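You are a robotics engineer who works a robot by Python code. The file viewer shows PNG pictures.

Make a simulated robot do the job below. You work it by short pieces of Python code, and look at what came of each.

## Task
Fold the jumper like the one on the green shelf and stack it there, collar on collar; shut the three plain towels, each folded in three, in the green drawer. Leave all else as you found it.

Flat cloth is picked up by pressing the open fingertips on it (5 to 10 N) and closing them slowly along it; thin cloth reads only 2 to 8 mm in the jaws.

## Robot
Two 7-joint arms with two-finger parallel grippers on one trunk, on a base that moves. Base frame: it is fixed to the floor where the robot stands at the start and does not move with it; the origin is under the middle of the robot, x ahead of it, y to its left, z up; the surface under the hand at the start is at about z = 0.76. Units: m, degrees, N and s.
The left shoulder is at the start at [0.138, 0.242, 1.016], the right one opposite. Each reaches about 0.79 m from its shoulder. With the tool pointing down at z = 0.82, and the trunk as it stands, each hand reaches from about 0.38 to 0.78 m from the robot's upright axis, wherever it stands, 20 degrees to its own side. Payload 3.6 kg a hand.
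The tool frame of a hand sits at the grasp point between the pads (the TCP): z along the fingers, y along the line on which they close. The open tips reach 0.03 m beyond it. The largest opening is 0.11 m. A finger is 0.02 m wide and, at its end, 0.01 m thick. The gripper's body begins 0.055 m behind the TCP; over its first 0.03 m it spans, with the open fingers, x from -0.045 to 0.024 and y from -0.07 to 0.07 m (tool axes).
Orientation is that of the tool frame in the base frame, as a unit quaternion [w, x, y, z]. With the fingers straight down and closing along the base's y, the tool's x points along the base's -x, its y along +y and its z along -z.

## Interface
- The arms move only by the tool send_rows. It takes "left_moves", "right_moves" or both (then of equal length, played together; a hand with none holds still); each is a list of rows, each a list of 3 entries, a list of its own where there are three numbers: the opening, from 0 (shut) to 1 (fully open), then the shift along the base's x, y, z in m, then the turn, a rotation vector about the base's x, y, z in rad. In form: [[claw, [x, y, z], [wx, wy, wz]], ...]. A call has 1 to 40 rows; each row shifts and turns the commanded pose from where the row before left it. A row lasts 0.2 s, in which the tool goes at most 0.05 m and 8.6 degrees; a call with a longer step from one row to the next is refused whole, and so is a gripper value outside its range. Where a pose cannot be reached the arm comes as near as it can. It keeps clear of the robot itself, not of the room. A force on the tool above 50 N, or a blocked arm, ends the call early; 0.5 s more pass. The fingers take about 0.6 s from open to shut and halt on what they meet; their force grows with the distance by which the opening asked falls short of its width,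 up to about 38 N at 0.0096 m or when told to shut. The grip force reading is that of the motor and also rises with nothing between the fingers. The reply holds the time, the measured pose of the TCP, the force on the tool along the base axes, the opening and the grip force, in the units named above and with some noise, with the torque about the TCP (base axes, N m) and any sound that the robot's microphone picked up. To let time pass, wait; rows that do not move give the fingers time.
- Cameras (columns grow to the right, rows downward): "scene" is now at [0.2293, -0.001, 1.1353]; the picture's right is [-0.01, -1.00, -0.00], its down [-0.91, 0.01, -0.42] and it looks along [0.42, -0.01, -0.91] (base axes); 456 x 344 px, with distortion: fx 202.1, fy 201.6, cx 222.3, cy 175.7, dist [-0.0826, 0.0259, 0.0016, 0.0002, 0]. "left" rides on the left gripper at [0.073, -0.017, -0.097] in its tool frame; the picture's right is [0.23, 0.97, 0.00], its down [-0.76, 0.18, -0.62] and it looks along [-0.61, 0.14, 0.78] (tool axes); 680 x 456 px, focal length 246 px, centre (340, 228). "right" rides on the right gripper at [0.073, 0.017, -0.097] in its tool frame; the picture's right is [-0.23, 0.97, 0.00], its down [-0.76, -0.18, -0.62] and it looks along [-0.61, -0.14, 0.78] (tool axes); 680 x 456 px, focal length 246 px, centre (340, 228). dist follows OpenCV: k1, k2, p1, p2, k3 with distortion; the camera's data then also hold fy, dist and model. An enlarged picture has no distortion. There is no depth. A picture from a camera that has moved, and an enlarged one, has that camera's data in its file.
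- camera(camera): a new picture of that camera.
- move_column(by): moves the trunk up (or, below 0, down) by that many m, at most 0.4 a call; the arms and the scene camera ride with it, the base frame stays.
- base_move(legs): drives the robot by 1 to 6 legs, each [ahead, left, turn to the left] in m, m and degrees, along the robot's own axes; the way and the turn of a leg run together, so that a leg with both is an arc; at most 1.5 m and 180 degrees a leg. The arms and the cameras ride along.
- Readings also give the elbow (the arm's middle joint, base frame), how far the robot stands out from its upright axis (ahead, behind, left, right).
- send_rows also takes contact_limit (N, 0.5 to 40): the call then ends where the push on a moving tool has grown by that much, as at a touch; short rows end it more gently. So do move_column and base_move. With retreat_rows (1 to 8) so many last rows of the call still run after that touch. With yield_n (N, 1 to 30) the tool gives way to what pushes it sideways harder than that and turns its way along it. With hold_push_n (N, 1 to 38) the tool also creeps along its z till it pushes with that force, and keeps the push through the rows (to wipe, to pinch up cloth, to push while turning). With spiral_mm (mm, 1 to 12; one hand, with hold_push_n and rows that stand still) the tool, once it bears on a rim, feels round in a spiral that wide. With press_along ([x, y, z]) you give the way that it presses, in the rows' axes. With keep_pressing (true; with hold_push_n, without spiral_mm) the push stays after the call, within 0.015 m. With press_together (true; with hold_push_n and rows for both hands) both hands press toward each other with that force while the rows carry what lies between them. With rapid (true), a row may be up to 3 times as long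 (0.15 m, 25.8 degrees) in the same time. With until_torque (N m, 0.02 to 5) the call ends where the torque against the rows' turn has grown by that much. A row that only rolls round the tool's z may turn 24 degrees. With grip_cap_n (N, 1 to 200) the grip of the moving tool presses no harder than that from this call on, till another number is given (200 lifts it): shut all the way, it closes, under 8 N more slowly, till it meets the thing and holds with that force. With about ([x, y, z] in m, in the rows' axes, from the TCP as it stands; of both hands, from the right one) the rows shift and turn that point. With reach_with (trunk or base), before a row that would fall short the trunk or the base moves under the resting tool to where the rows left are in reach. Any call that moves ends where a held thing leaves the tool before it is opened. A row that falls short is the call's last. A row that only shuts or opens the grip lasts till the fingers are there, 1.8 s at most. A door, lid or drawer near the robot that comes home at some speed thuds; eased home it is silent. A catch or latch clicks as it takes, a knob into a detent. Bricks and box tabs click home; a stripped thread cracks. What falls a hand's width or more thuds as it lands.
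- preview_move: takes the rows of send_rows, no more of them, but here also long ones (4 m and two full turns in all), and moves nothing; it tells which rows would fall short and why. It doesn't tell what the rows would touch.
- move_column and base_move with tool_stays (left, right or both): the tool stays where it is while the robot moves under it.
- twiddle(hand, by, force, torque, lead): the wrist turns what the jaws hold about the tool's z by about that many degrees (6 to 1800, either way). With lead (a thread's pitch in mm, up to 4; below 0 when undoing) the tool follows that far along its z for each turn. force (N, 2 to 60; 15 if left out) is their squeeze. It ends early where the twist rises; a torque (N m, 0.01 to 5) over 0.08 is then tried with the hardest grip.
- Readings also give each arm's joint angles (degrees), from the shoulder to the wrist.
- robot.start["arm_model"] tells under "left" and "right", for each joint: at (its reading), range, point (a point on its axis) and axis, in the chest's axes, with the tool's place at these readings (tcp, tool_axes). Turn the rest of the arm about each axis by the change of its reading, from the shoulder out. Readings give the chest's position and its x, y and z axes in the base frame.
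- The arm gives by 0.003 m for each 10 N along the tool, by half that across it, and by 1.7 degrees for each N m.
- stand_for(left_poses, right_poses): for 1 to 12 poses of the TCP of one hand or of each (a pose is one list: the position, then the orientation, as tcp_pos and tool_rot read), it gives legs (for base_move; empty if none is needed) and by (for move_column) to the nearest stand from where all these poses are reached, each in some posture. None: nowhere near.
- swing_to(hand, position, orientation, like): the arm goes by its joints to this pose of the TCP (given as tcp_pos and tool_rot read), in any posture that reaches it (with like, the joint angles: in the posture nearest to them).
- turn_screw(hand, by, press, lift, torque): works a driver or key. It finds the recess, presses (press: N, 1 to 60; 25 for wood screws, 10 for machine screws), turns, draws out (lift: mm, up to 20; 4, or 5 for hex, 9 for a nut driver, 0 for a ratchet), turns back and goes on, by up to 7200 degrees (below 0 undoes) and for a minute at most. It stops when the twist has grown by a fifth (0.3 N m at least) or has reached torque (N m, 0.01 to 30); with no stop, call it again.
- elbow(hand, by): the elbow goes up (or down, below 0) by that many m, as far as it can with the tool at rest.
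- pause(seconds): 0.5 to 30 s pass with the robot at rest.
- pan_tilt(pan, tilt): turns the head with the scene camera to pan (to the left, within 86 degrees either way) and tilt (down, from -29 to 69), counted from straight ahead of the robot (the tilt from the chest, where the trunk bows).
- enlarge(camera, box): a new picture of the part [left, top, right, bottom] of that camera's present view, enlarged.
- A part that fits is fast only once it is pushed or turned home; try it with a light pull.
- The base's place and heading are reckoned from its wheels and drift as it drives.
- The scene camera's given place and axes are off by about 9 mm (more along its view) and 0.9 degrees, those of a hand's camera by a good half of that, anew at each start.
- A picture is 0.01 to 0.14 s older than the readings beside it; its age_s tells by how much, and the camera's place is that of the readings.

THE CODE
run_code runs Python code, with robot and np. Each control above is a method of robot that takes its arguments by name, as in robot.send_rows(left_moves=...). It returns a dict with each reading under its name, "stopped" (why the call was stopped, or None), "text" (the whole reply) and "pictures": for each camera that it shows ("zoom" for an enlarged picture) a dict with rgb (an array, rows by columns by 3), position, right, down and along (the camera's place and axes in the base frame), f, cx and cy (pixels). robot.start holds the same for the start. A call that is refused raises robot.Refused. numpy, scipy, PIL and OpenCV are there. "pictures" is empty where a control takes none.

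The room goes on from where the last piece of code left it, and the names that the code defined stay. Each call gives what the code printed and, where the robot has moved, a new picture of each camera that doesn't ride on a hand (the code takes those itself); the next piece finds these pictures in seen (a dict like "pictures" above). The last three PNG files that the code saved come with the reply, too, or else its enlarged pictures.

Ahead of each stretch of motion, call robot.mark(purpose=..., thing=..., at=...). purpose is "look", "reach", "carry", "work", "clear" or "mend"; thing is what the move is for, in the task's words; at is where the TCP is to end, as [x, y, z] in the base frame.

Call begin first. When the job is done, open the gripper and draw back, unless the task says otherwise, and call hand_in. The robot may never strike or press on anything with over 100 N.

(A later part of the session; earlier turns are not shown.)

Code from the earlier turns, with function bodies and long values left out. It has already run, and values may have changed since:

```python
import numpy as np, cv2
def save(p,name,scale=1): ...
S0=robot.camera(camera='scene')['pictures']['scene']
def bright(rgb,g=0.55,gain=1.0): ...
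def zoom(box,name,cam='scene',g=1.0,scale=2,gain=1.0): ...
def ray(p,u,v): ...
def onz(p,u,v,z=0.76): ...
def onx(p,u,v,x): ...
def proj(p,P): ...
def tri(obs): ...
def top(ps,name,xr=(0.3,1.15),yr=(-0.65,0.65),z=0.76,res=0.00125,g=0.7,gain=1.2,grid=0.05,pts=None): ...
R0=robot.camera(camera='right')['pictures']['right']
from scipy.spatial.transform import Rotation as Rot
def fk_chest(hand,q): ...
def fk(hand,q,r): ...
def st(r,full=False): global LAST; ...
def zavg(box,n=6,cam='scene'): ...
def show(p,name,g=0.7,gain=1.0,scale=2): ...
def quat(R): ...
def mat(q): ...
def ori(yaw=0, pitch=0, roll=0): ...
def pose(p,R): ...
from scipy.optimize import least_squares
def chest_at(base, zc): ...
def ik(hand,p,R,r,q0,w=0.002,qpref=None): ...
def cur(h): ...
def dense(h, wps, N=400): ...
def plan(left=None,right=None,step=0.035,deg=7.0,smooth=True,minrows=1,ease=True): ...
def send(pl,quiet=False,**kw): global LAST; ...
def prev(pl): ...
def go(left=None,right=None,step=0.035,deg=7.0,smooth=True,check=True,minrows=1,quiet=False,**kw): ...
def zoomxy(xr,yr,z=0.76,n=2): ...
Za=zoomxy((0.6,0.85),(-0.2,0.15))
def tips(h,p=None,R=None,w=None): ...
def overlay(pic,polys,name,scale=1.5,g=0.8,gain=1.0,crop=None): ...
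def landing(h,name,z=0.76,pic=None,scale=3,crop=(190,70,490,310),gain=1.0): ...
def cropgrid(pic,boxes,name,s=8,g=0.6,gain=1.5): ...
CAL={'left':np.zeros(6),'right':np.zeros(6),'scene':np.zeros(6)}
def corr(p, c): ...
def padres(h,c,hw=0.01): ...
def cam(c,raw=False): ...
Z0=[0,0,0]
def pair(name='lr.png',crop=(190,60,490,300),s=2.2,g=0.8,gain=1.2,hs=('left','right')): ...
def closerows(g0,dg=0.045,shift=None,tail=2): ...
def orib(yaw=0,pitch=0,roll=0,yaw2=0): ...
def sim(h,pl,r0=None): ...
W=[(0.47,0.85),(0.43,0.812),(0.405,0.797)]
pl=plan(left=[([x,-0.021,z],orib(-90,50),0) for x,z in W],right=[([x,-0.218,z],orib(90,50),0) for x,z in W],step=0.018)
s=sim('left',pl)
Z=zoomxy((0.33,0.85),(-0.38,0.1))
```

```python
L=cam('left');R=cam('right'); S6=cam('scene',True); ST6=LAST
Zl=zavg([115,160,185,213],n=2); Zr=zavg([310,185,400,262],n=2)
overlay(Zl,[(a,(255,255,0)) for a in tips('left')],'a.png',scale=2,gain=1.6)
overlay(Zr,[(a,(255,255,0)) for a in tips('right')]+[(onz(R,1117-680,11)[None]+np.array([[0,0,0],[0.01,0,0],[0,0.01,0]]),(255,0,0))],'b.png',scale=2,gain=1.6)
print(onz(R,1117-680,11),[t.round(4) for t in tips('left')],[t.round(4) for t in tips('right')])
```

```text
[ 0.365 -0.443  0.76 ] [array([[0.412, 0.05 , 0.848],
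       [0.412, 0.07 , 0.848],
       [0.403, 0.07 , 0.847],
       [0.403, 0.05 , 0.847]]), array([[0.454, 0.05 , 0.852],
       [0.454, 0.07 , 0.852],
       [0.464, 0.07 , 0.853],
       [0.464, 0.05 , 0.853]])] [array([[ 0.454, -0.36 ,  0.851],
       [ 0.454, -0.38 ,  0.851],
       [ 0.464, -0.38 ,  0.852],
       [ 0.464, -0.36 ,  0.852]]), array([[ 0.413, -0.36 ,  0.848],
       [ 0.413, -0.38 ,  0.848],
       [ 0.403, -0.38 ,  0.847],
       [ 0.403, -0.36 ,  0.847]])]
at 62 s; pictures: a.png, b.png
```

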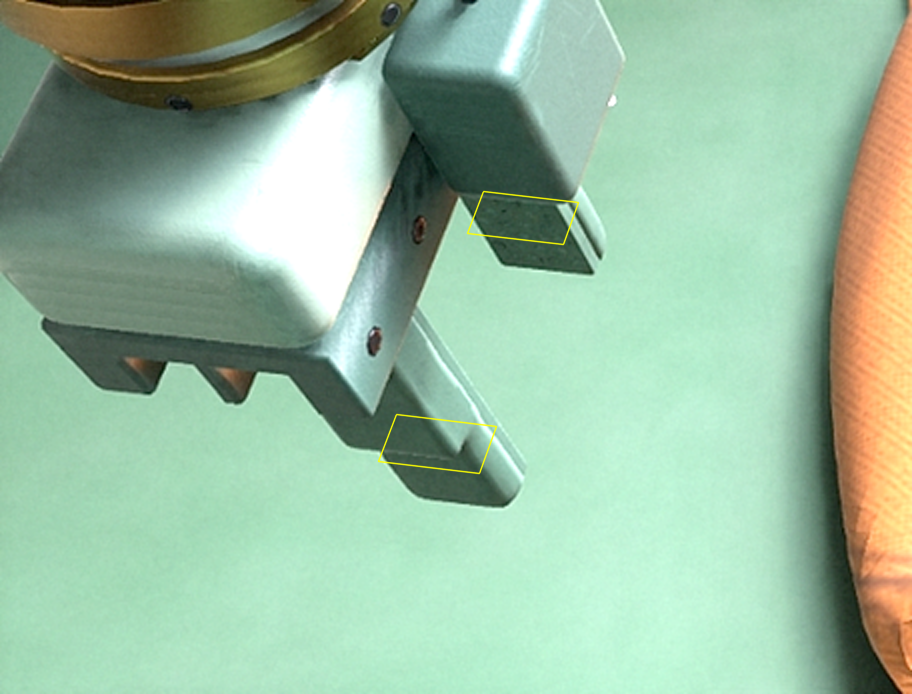

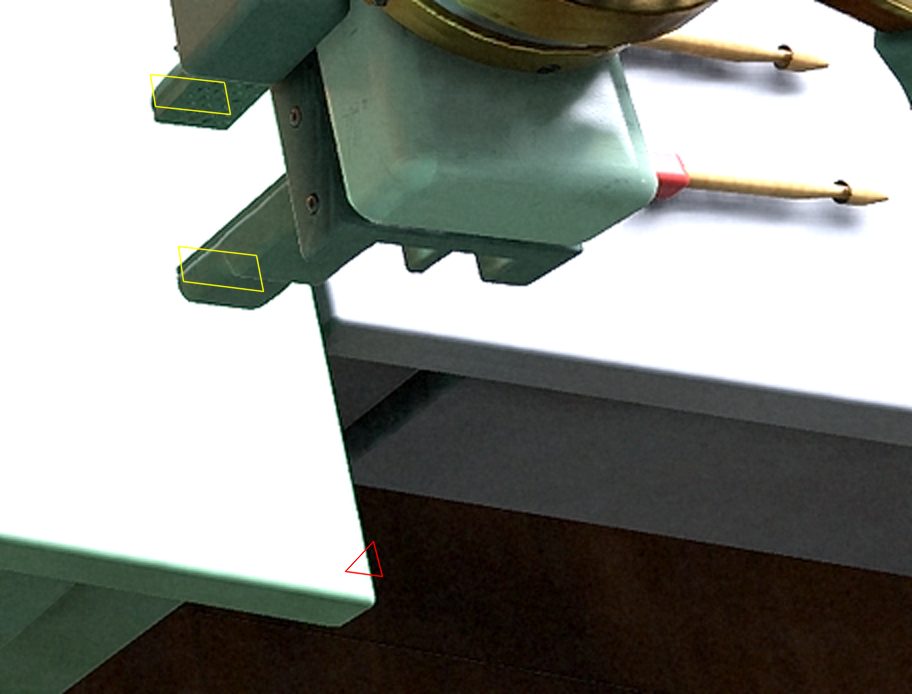

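```python
tl=tips('left'); tr=tips('right')
SOBS=[(Zl,tl[1][0],592/2,274/2),(Zl,tl[1][1],503/2,265/2),(Zl,tl[0][0],526/2,472/2),
      (Zr,tr[0][0],157/2,123/2),(Zr,tr[0][1],228/2,129/2),(Zr,tr[1][0],177/2,272/2),(Zr,onz(R,1117-680,11),376/2,602/2),
      (Za,[0.818,-0.141,0.761],781/2,206/2),(Za,[0.834,0.105,0.761],291/2,139/2),(Za,[0.664,-0.149,0.764],783/2,483/2),(Za,[0.79,-0.075,0.764],629/2,230/2),(Za,[0.795,0.036,0.764],422/2,204/2),
      (S0,onz(corr(R0,CAL['right']),721/1.3,13/1.3,0.764),860/3-0.33,520/3-0.33)]
def sres(c):
    out=[]
    for p,P,u,v in SOBS:
        o,d=ray(corr(p,c),u,v); e=np.array(P)-o; out+=list(e-d*(e@d))
    return np.array(out)
s=least_squares(lambda c:np.r_[sres(c)/0.003,c[:3]/np.array([.005,.005,.01]),c[3:]/np.radians(0.6)],np.zeros(6),x_scale=0.001)
CAL['scene']=s.x; print(s.x[:3]*1000,np.degrees(s.x[3:])); print((sres(s.x).reshape(-1,3)*1000).round(1).T)
_zavg=zavg
def zavg(box,n=2,cam='scene'):
    return corr(_zavg(box,n,cam),CAL[cam])
Z=zoomxy((0.33,0.85),(-0.38,0.1))
top(Z,'t.png',xr=(0.33,0.85),yr=(-0.42,0.15),res=0.0007,z=0.763,g=0.9,gain=1.1)
Z=zoomxy((0.55,0.78),(-0.08,0.08)); show(Z,'z1.png',0.9,1.3)
Z=zoomxy((0.5,0.78),(-0.33,-0.15)); show(Z,'z2.png',0.9,1.1)
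```

```text
[ 2.374 -3.318 -9.952] [ 0.439 -0.56  -0.059]
[[-0.4 -0.4  2.7 -1.1 -1.7  1.3  2.  -1.  -0.8  2.3 -0.8 -1.4 -0.4]
 [-0.4  0.5  0.1  1.5  0.8  1.3 -0.4 -3.   4.  -3.2 -5.5  7.8 -4.2]
 [-0.5 -0.   1.6 -1.5 -1.6  0.1  1.  -0.9  0.8  1.9 -1.2  0.7  1.2]]
at 62 s; pictures: t.png, z1.png, z2.png
```

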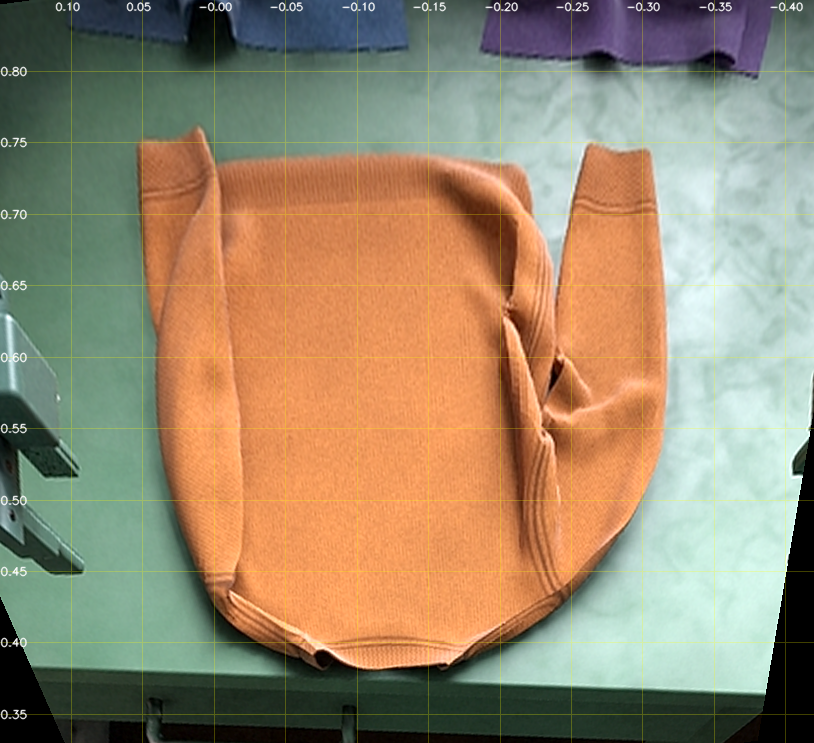

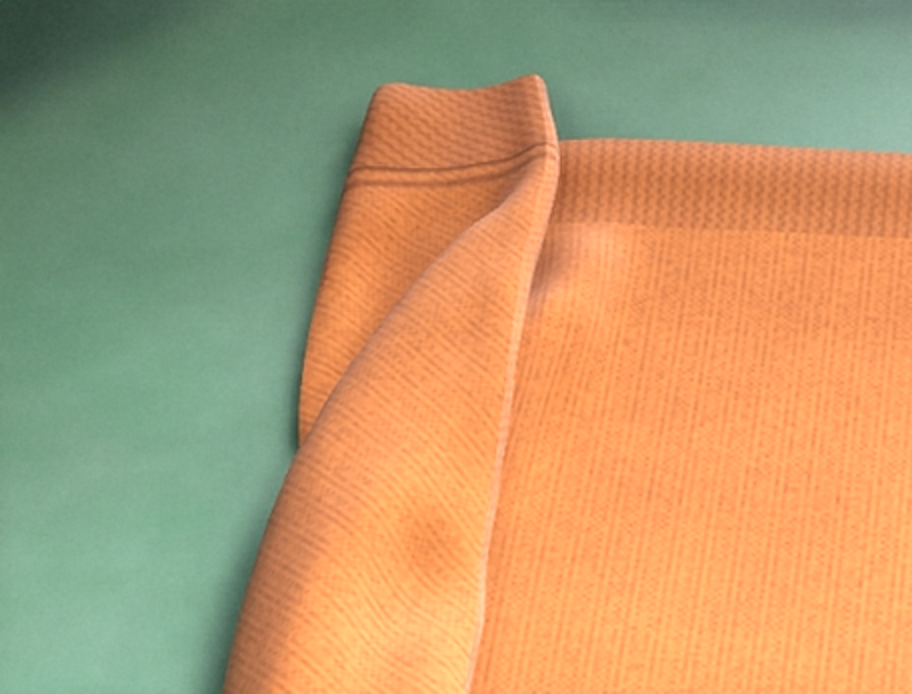

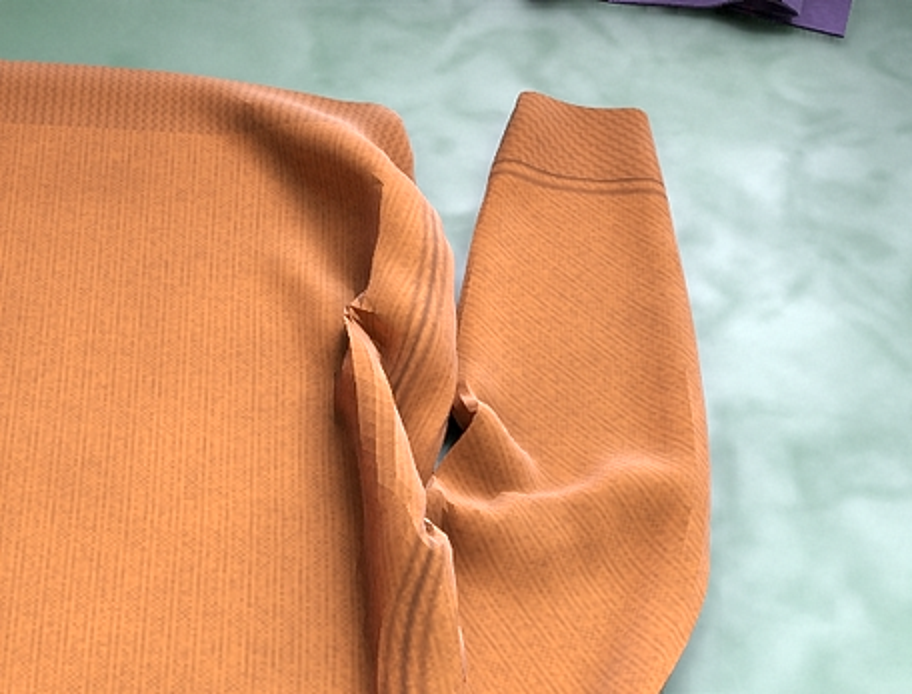

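```python
robot.mark(purpose='reach',thing='jumper (right cuff)',at=[0.728,-0.285,0.79])
r=robot.base_move(legs=[[0.125,0,0]]); st(r)
r=go(right=[([0.66,-0.32,0.865],orib(90),0.38),([0.728,-0.284,0.825],orib(88),0.38)])
landing('right','r.png',scale=2.5,crop=(160,30,520,300))
Z=zoomxy((0.36,0.8),(-0.38,0.1))
top([Z],'t.png',xr=(0.33,0.85),yr=(-0.42,0.15),res=0.0007,z=0.763,g=0.9,gain=1.1)
top([cam('right')],'t2.png',xr=(0.55,0.85),yr=(-0.38,-0.1),res=0.0004,z=0.763,g=0.9,gain=1.1,grid=0.02)
```

```text
stop: None t 63.8 base [0.108, -0.1686, 0.2] out [0.5, 0.3, 0.54, 0.53] chest [0.1844, -0.1665, 1.1222]
  left [0.5555, 0.0592, 0.8801] [0.033, 0.706, 0.706, 0.032] F [0.2, 0.0, -0.2] w 0.0414 g 0.0 q [109.5, 53.9, -108.5, 123.1, 108.0, -89.5, 6.6] el [0.4091, 0.3111, 1.1361]
  right [0.5557, -0.3704, 0.8801] [-0.03, 0.708, -0.705, 0.033] F [0.4, -0.1, 0.0] w 0.0414 g 0.0 q [82.2, 50.3, -76.2, 122.3, 111.5, -114.8, 17.4] el [0.413, -0.6301, 1.0491]
7 rows: every row is in reach
stop: None t 65.7 base [0.1077, -0.1686, 0.2] out [0.68, 0.3, 0.54, 0.37] chest [0.1839, -0.1665, 1.1223]
  left [0.555, 0.0592, 0.8802] [0.034, 0.706, 0.706, 0.033] F [0.1, 0.0, -0.1] w 0.0414 g 0.1 q [109.5, 53.9, -108.5, 123.1, 108.0, -89.5, 6.6] el [0.4091, 0.3111, 1.1361]
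  right [0.7273, -0.2843, 0.8248] [0.0, -0.695, 0.719, 0.001] F [0.1, 0.3, 0.1] w 0.0414 g 0.0 q [83.0, 14.7, -73.6, 60.2, 103.9, -109.7, -9.9] el [0.4969, -0.46, 1.0251]
  extra {"right joints allow a turn about the tool's z of": [190.0, -160.0]}
at 66 s; pictures: scene, r.png, t.png, t2.png
```

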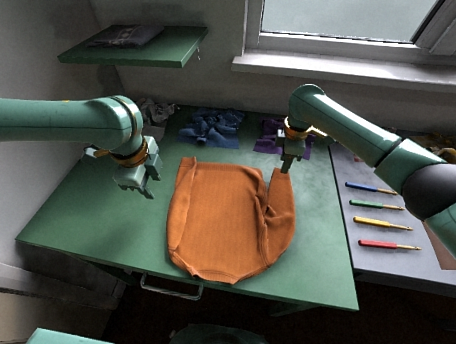

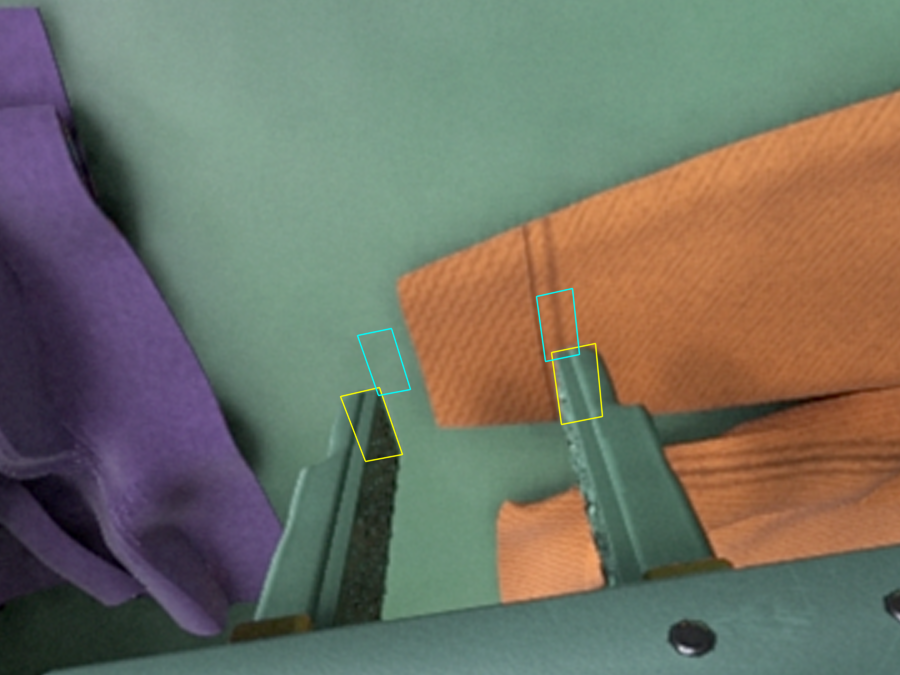

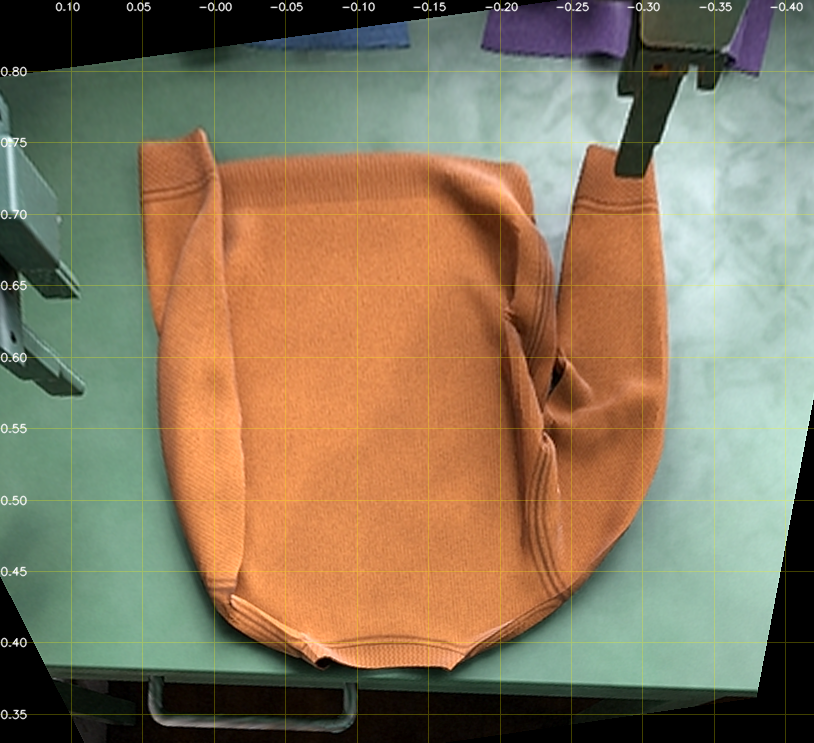

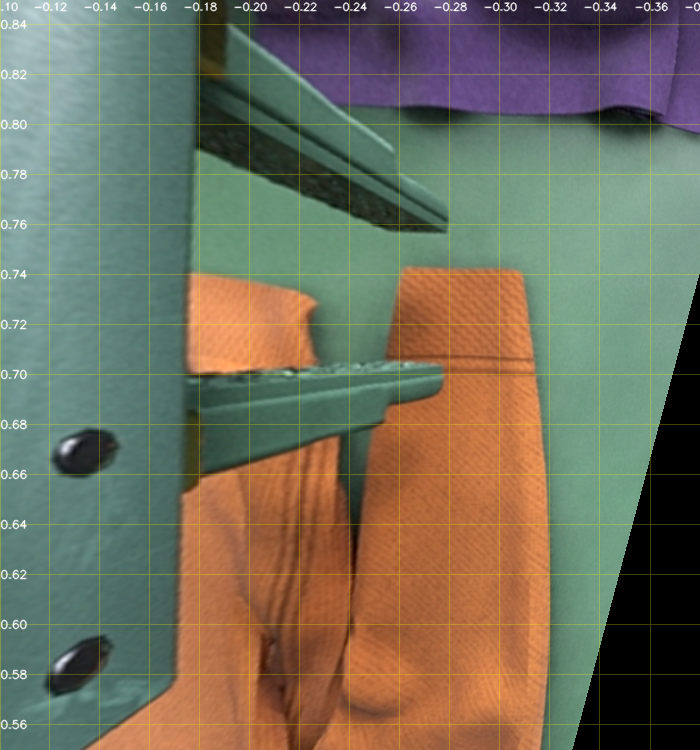

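```python
def pinch(targets,push=7,zc=0.797,dg=0.035,press_rows=4,quiet=False):
    # targets: {hand:(xy,R,open,shift)}
    kw={}
    for h,(xy,Rr,g,sh) in targets.items():
        p,_,_=cur(h)
        kw[h]=[([xy[0],xy[1],(p[2]+zc)/2],Rr,g),([xy[0],xy[1],zc],Rr,g)]
    go(**kw,step=0.012,quiet=True,check=False)
    r=send({h+'_moves':[[t[2],Z0,Z0]]*press_rows for h,t in targets.items()},hold_push_n=push,quiet=True)
    print('pressed',{h:(r[h+'_tcp_pos'],r[h+'_wrist_force']) for h in targets},r['stopped'])
    gm=max(t[2] for t in targets.values()); n=int(np.ceil((gm-0.11)/dg)); pl={}
    for h,(xy,Rr,g0,sh) in targets.items():
        gs=list(np.linspace(g0,0.11,n+1)[1:])+[0.0]; rows=[]; gp=g0
        for g in gs:
            rows.append([float(g),[float(v) for v in np.array(sh)*(gp-g)/g0],Z0]); gp=g
        rows.append([0.0,Z0,Z0]); pl[h+'_moves']=rows
    return send(pl,hold_push_n=push,quiet=quiet)
r=pinch({'right':([0.726,-0.285],orib(90),0.38,[-0.012,0,0])})
pair(hs=('right',),s=3)
```

```text
pressed {'right': ([0.7263, -0.2846, 0.7892], [0.8, -0.4, 7.7])} None
stop: None t 70.1 base [0.1077, -0.1686, 0.2] out [0.67, 0.3, 0.54, 0.38] chest [0.1833, -0.1665, 1.1222]
  left [0.5547, 0.0594, 0.88] [0.035, 0.706, 0.706, 0.032] F [-0.1, -0.1, -0.2] w 0.0414 g 0.0 q [109.5, 53.9, -108.5, 123.1, 108.0, -89.5, 6.6] el [0.4091, 0.3111, 1.1361]
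  right [0.7151, -0.2844, 0.7895] [0.003, -0.706, 0.708, -0.003] F [2.2, -0.1, 6.7] w 0.0036 g 5.8 q [78.9, 15.6, -74.1, 62.4, 99.0, -105.5, -12.4] el [0.4891, -0.4651, 1.0039]
  extra {"right joints allow a turn about the tool's z of": [190.0, -160.0]}
at 70 s; pictures: scene, lr.png
```

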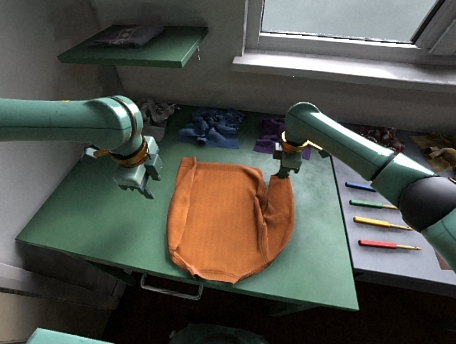

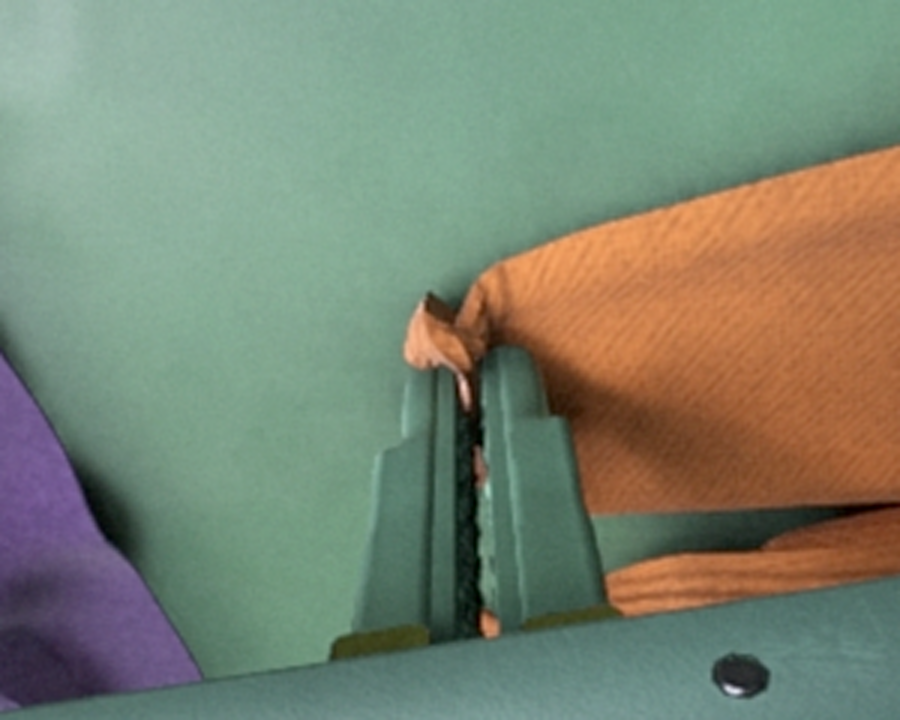

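```python
robot.mark(purpose='work',thing='jumper (straighten the right side)',at=[0.605,-0.45,0.845])
r=go(right=[([0.70,-0.30,0.83],orib(84),0),([0.655,-0.39,0.85],orib(60),0),([0.605,-0.45,0.845],orib(42),0)],step=0.022)
def view(xr=(0.33,0.85),yr=(-0.5,0.12),z=0.763,res=0.0007,both=True,gain=1.1,g=0.9):
    Z=zoomxy(xr,yr)
    if both: show(Z,'z1.png',g,gain)
    top([cam('scene'),Z],'t.png',xr=xr,yr=yr,res=res,z=z,g=g,gain=gain)
    return Z
Z=view()
```

```text
12 rows: every row is in reach
stop: None t 72.9 base [0.1077, -0.1686, 0.2] out [0.56, 0.3, 0.54, 0.55] chest [0.1837, -0.1667, 1.1221]
  left [0.555, 0.0593, 0.8799] [0.033, 0.706, 0.706, 0.032] F [-0.3, 0.0, -0.2] w 0.0414 g 0.0 q [109.5, 53.9, -108.5, 123.1, 108.0, -89.5, 6.6] el [0.4091, 0.3111, 1.1361]
  right [0.6039, -0.4499, 0.8412] [-0.004, -0.358, 0.934, 0.002] F [0.3, 0.3, -0.2] w 0.0034 g 4.6 q [80.0, 54.8, -76.9, 104.6, 111.1, -107.1, 40.6] el [0.3931, -0.6471, 1.0481]
  extra {"right joints allow a turn about the tool's z of": [130.0, -220.0]}
at 73 s; pictures: scene, z1.png, t.png
```

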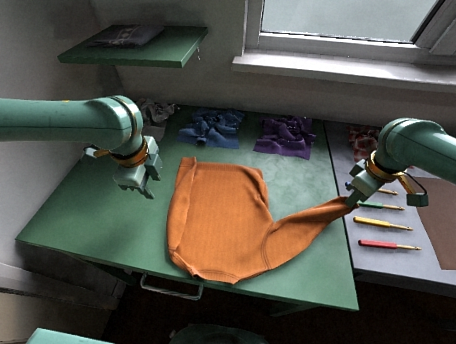

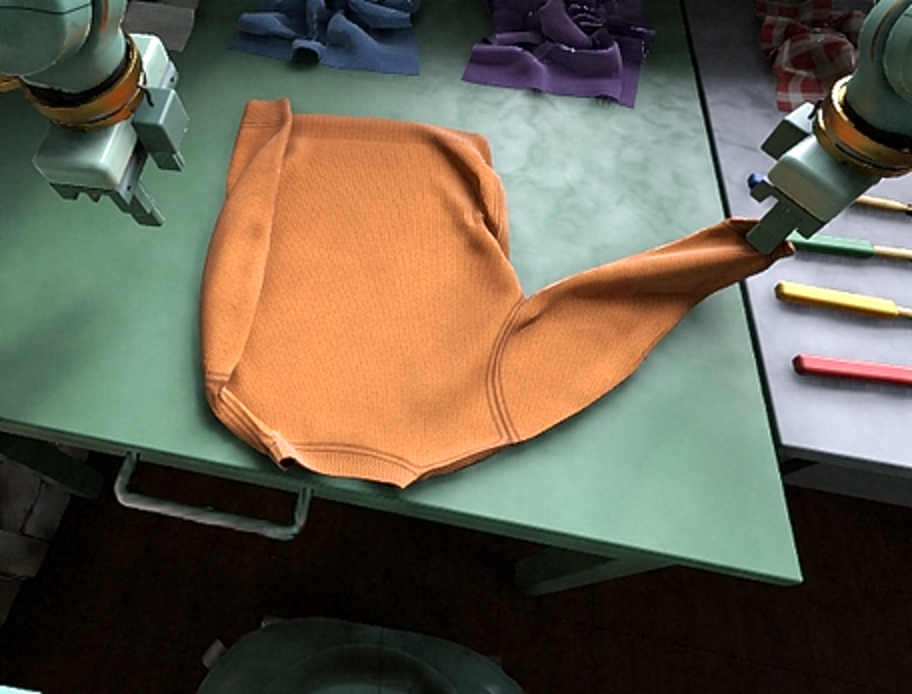

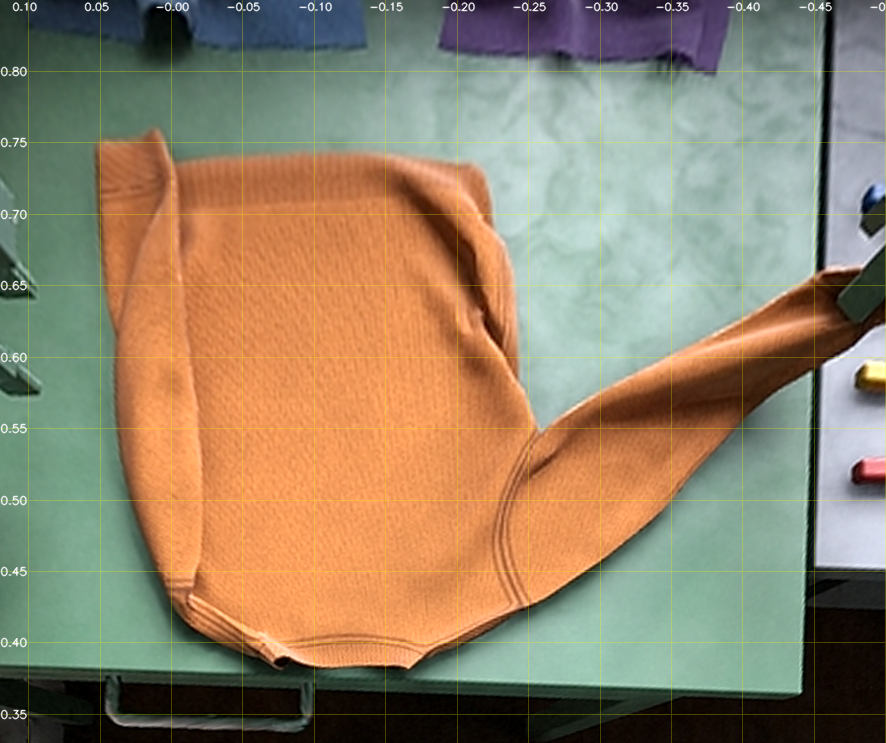

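```python
robot.mark(purpose='work',thing='jumper (fold the right side in)',at=[0.61,-0.02,0.92])
def arc(y0,rad,angs,sgn,x,yaws,z0=0.765):
    return [([x,y0+sgn*rad*np.cos(np.radians(a)),z0+0.03+rad*np.sin(np.radians(a))],orib(yw),0) for a,yw in zip(angs,yaws)]
r=go(right=arc(-0.205,0.25,[30,55,80,100,120],-1,0.612,[40,32,24,16,10]),step=0.025)
Z=view(yr=(-0.35,0.12))
```

```text
20 rows: every row is in reach
stop: None t 77.5 base [0.1077, -0.1686, 0.2] out [0.56, 0.3, 0.54, 0.3] chest [0.1837, -0.1665, 1.122]
  left [0.555, 0.0592, 0.8799] [0.034, 0.706, 0.706, 0.033] F [-0.1, 0.1, -0.4] w 0.0414 g 0.1 q [109.6, 53.9, -108.5, 123.1, 108.0, -89.5, 6.6] el [0.4091, 0.3111, 1.1361]
  right [0.6121, -0.0811, 1.0114] [0.0, -0.09, 0.996, 0.001] F [0.2, -0.2, 0.0] w 0.0034 g 4.4 q [114.8, -5.5, -91.5, 68.1, 139.4, -112.4, 100.1] el [0.503, -0.349, 1.1848]
  extra {"right joints allow a turn about the tool's z of": [90.0, -300.0]}
at 78 s; pictures: scene, z1.png, t.png
```

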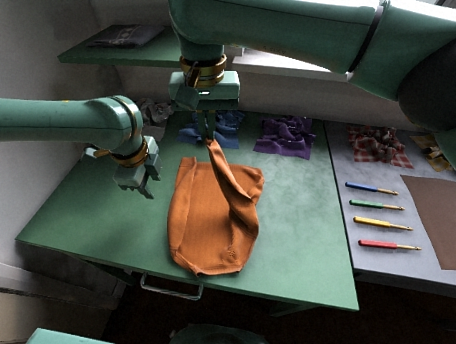

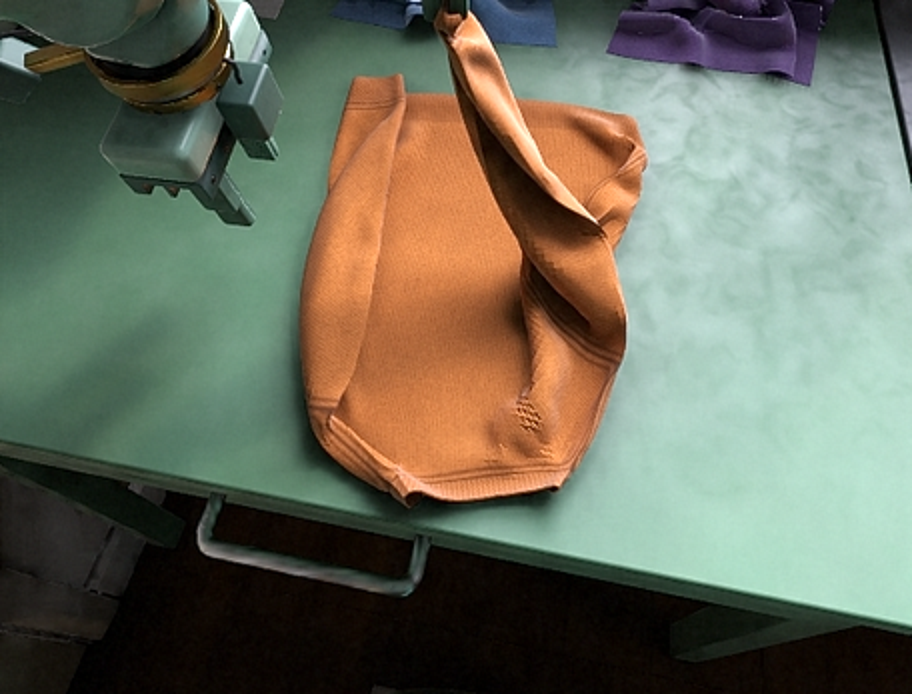

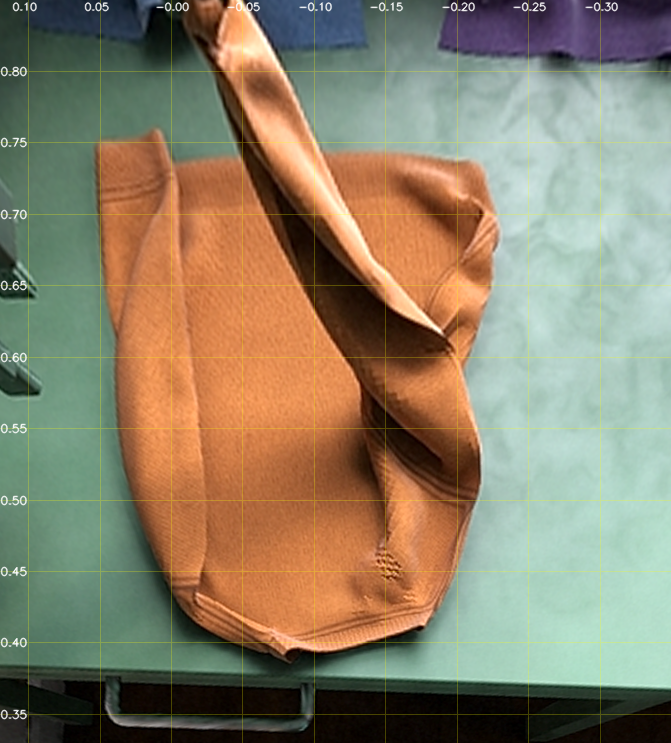

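```python
L=cam('left');R=cam('right'); show(L,'l.png',0.8,1.1,1.6); show(R,'r.png',0.8,1.1,1.6)
Z=zavg([205,170,285,285]); show(Z,'z1.png',0.8,1.2)
```

```text
at 78 s; pictures: l.png, r.png, z1.png
```

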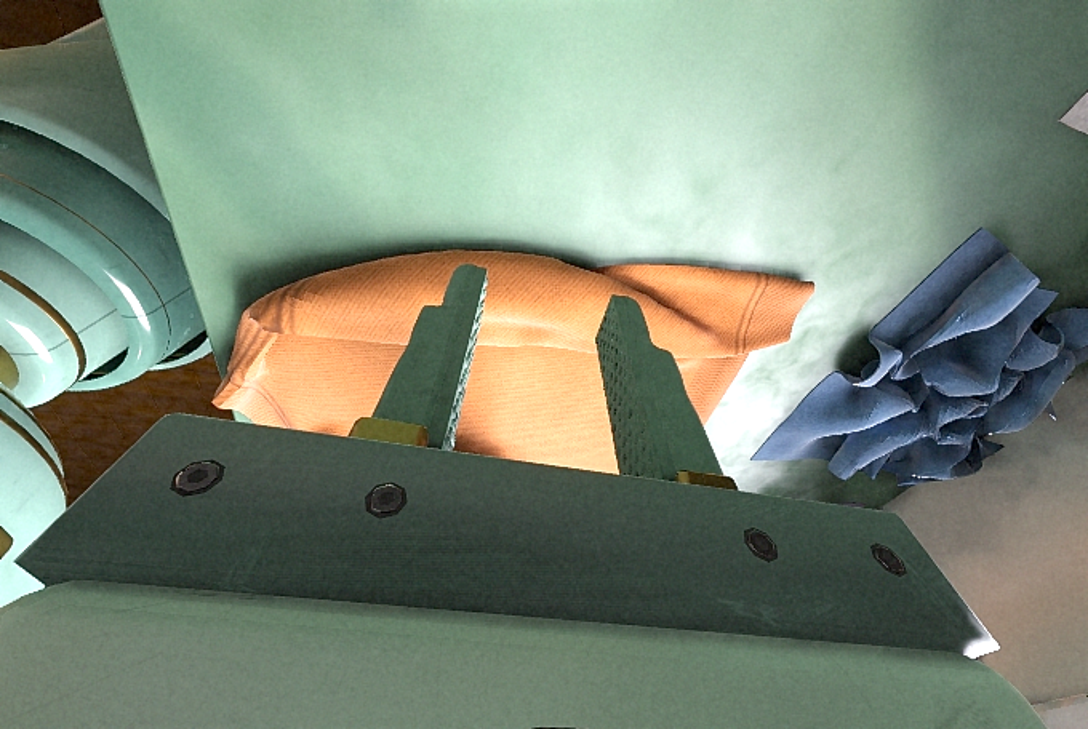

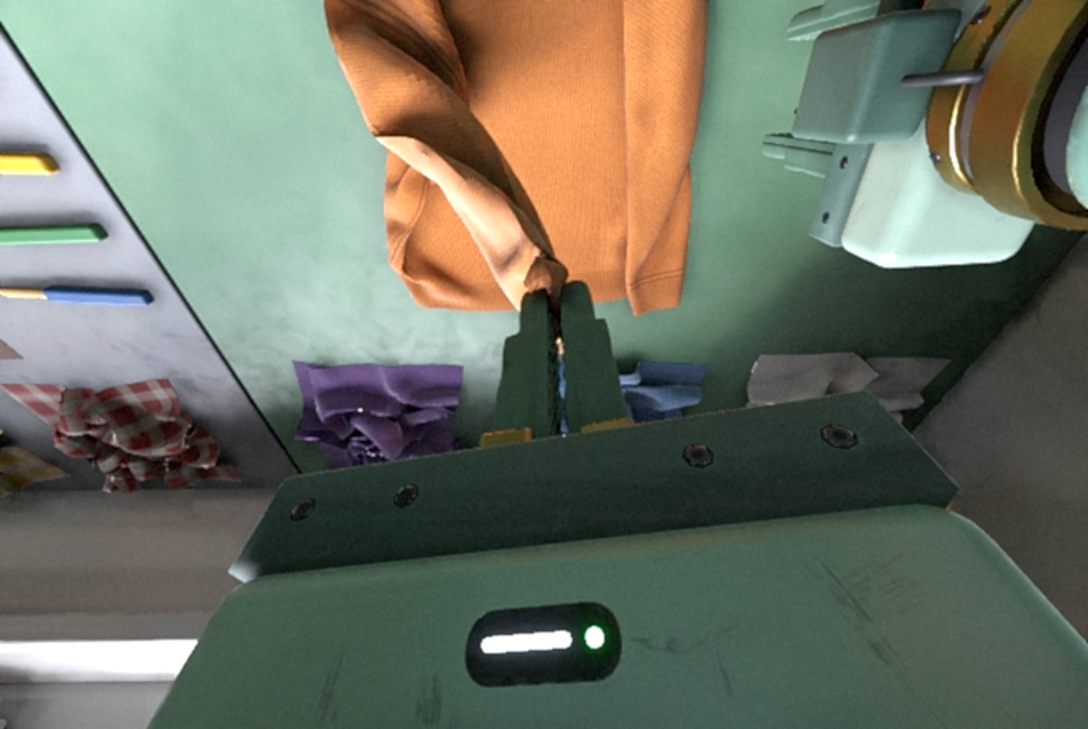

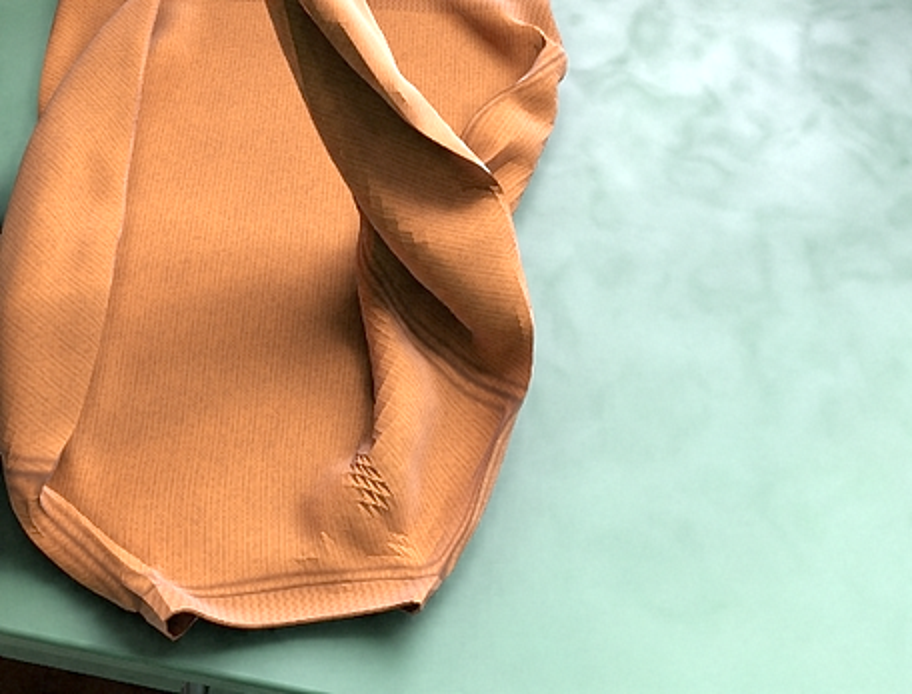

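```python
r=go(right=[([0.645,-0.06,0.955],orib(0),0),([0.665,-0.035,0.895],orib(-10),0)],step=0.02)
Z=view(yr=(-0.35,0.12))
show(cam('right'),'r.png',0.8,1.1,1.4)
```

```text
8 rows: every row is in reach
stop: None t 80.2 base [0.1077, -0.1686, 0.2] out [0.61, 0.3, 0.54, 0.31] chest [0.1836, -0.1664, 1.1224]
  left [0.555, 0.0594, 0.8798] [0.034, 0.706, 0.706, 0.031] F [0.0, 0.0, -0.2] w 0.0414 g 0.1 q [109.5, 53.9, -108.5, 123.1, 107.9, -89.4, 6.6] el [0.4091, 0.3111, 1.1361]
  right [0.6655, -0.0368, 0.8955] [0.004, 0.091, 0.996, -0.002] F [0.4, 0.2, -0.1] w 0.0034 g 3.9 q [99.2, -23.6, -93.1, 31.9, 122.6, -104.7, 98.9] el [0.4759, -0.257, 1.1031]
  extra {"right joints allow a turn about the tool's z of": [0.0, 0.0]}
at 80 s; pictures: scene, z1.png, t.png, r.png
```

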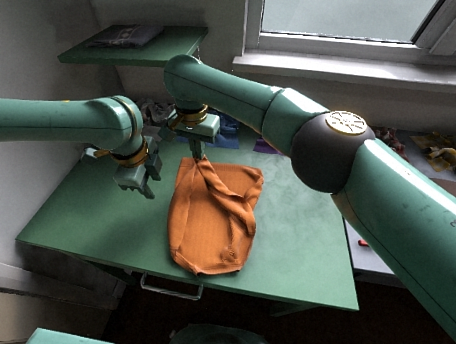

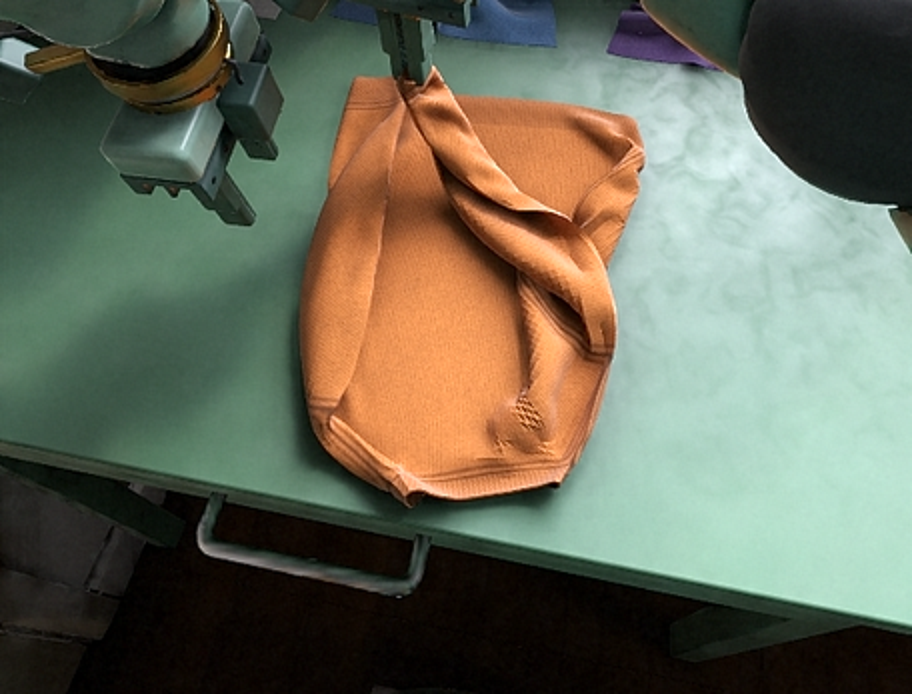

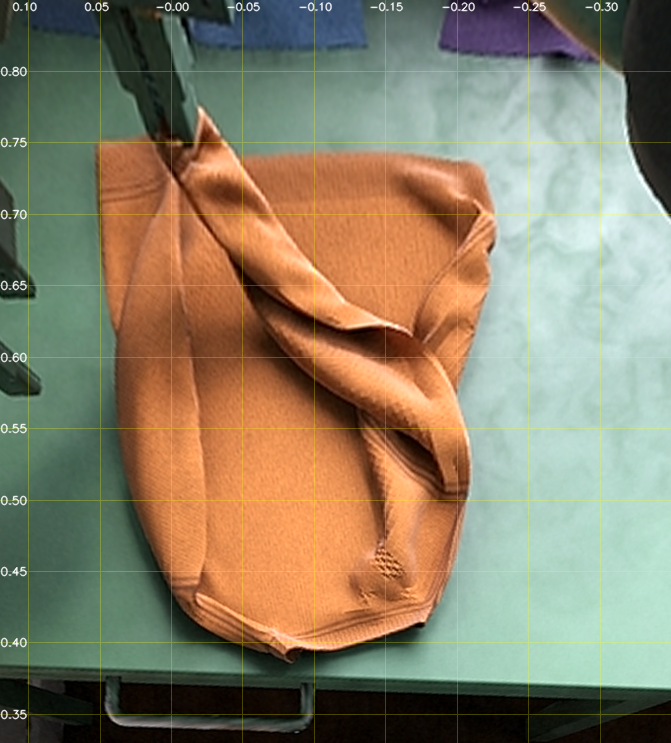

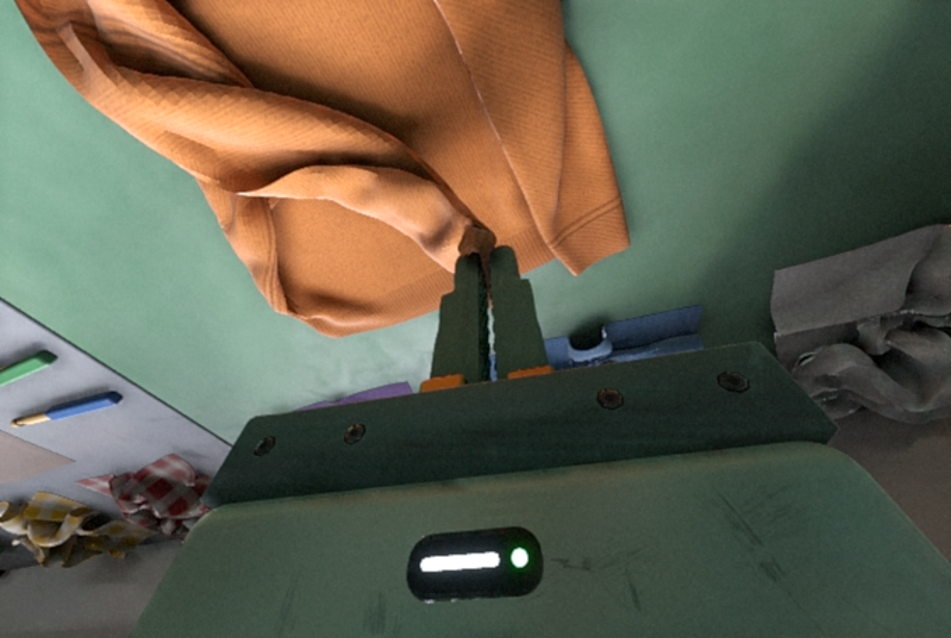

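```python
robot.mark(purpose='mend',thing='jumper (lay the right sleeve out again)',at=[0.59,-0.45,0.82])
r=go(right=[([0.62,-0.12,0.95],orib(10),0),([0.59,-0.27,0.93],orib(28),0),([0.58,-0.40,0.86],orib(36),0),([0.585,-0.455,0.82],orib(38),0)],step=0.028)
Z=view()
```

```text
19 rows: every row is in reach
stop: None t 84.5 base [0.1077, -0.1686, 0.2] out [0.53, 0.3, 0.54, 0.56] chest [0.1836, -0.1666, 1.1223]
  left [0.555, 0.0592, 0.8799] [0.034, 0.706, 0.706, 0.033] F [-0.2, 0.1, -0.3] w 0.0414 g 0.1 q [109.5, 53.9, -108.5, 123.1, 107.9, -89.5, 6.6] el [0.4091, 0.3111, 1.1361]
  right [0.5848, -0.4533, 0.8196] [-0.004, -0.325, 0.946, 0.001] F [0.1, 0.4, -0.1] w 0.0034 g 4.1 q [79.1, 57.3, -80.7, 107.9, 107.0, -101.7, 43.9] el [0.382, -0.655, 1.047]
  extra {"right joints allow a turn about the tool's z of": [130.0, -220.0]}
at 85 s; pictures: scene, z1.png, t.png
```

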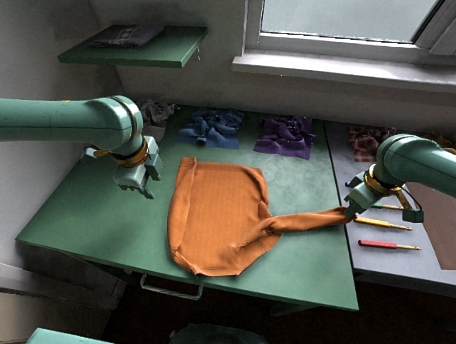

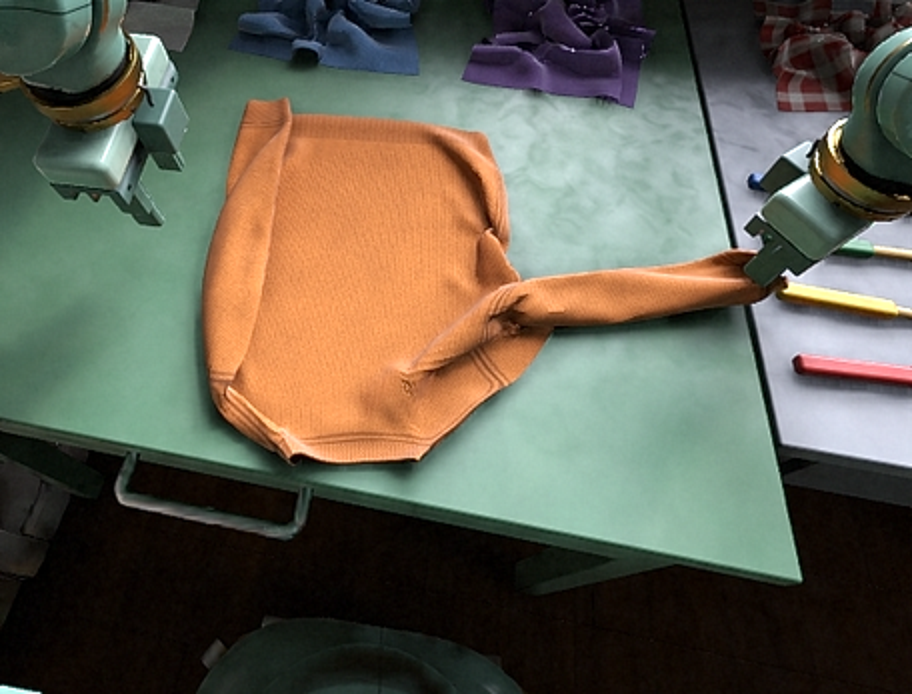

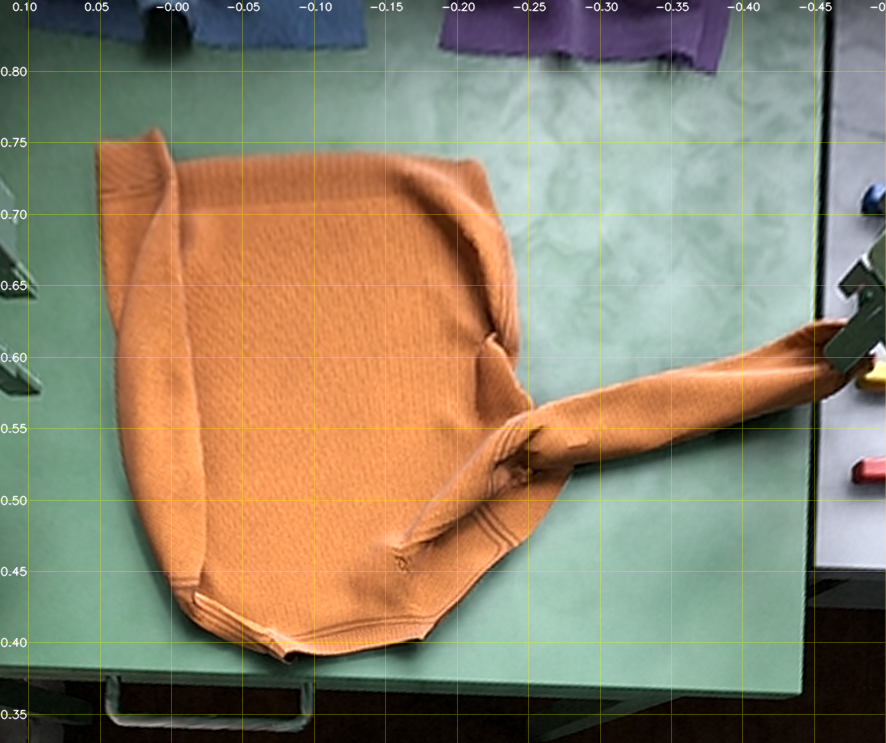

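```python
robot.mark(purpose='reach',thing='jumper (right shoulder)',at=[0.485,-0.237,0.79])
r=go(left=[([0.51,-0.12,0.875],orib(-60),0.32),([0.484,-0.236,0.83],orib(-42),0.32)])
landing('left','l.png',scale=2.5,crop=(160,30,520,300))
top([cam('left')],'t2.png',xr=(0.36,0.64),yr=(-0.38,-0.1),res=0.0004,z=0.763,g=0.9,gain=1.1,grid=0.02)
```

```text
10 rows: every row is in reach
stop: None t 87.1 base [0.1077, -0.1686, 0.2] out [0.53, 0.3, 0.3, 0.56] chest [0.1836, -0.1667, 1.1223]
  left [0.4838, -0.2359, 0.8305] [-0.001, 0.358, 0.934, -0.003] F [-0.2, 0.1, 0.0] w 0.0356 g 0.0 q [107.0, -3.3, -112.3, 100.2, 113.4, -78.8, 82.7] el [0.512, 0.03, 1.1341]
  right [0.5844, -0.4533, 0.8201] [-0.004, -0.325, 0.946, 0.001] F [0.1, 0.1, 0.1] w 0.0034 g 3.7 q [79.2, 57.3, -80.8, 108.0, 107.0, -101.7, 44.0] el [0.381, -0.6551, 1.0481]
  extra {"left joints allow a turn about the tool's z of": [270.0, -120.0]}
at 87 s; pictures: scene, l.png, t2.png
```

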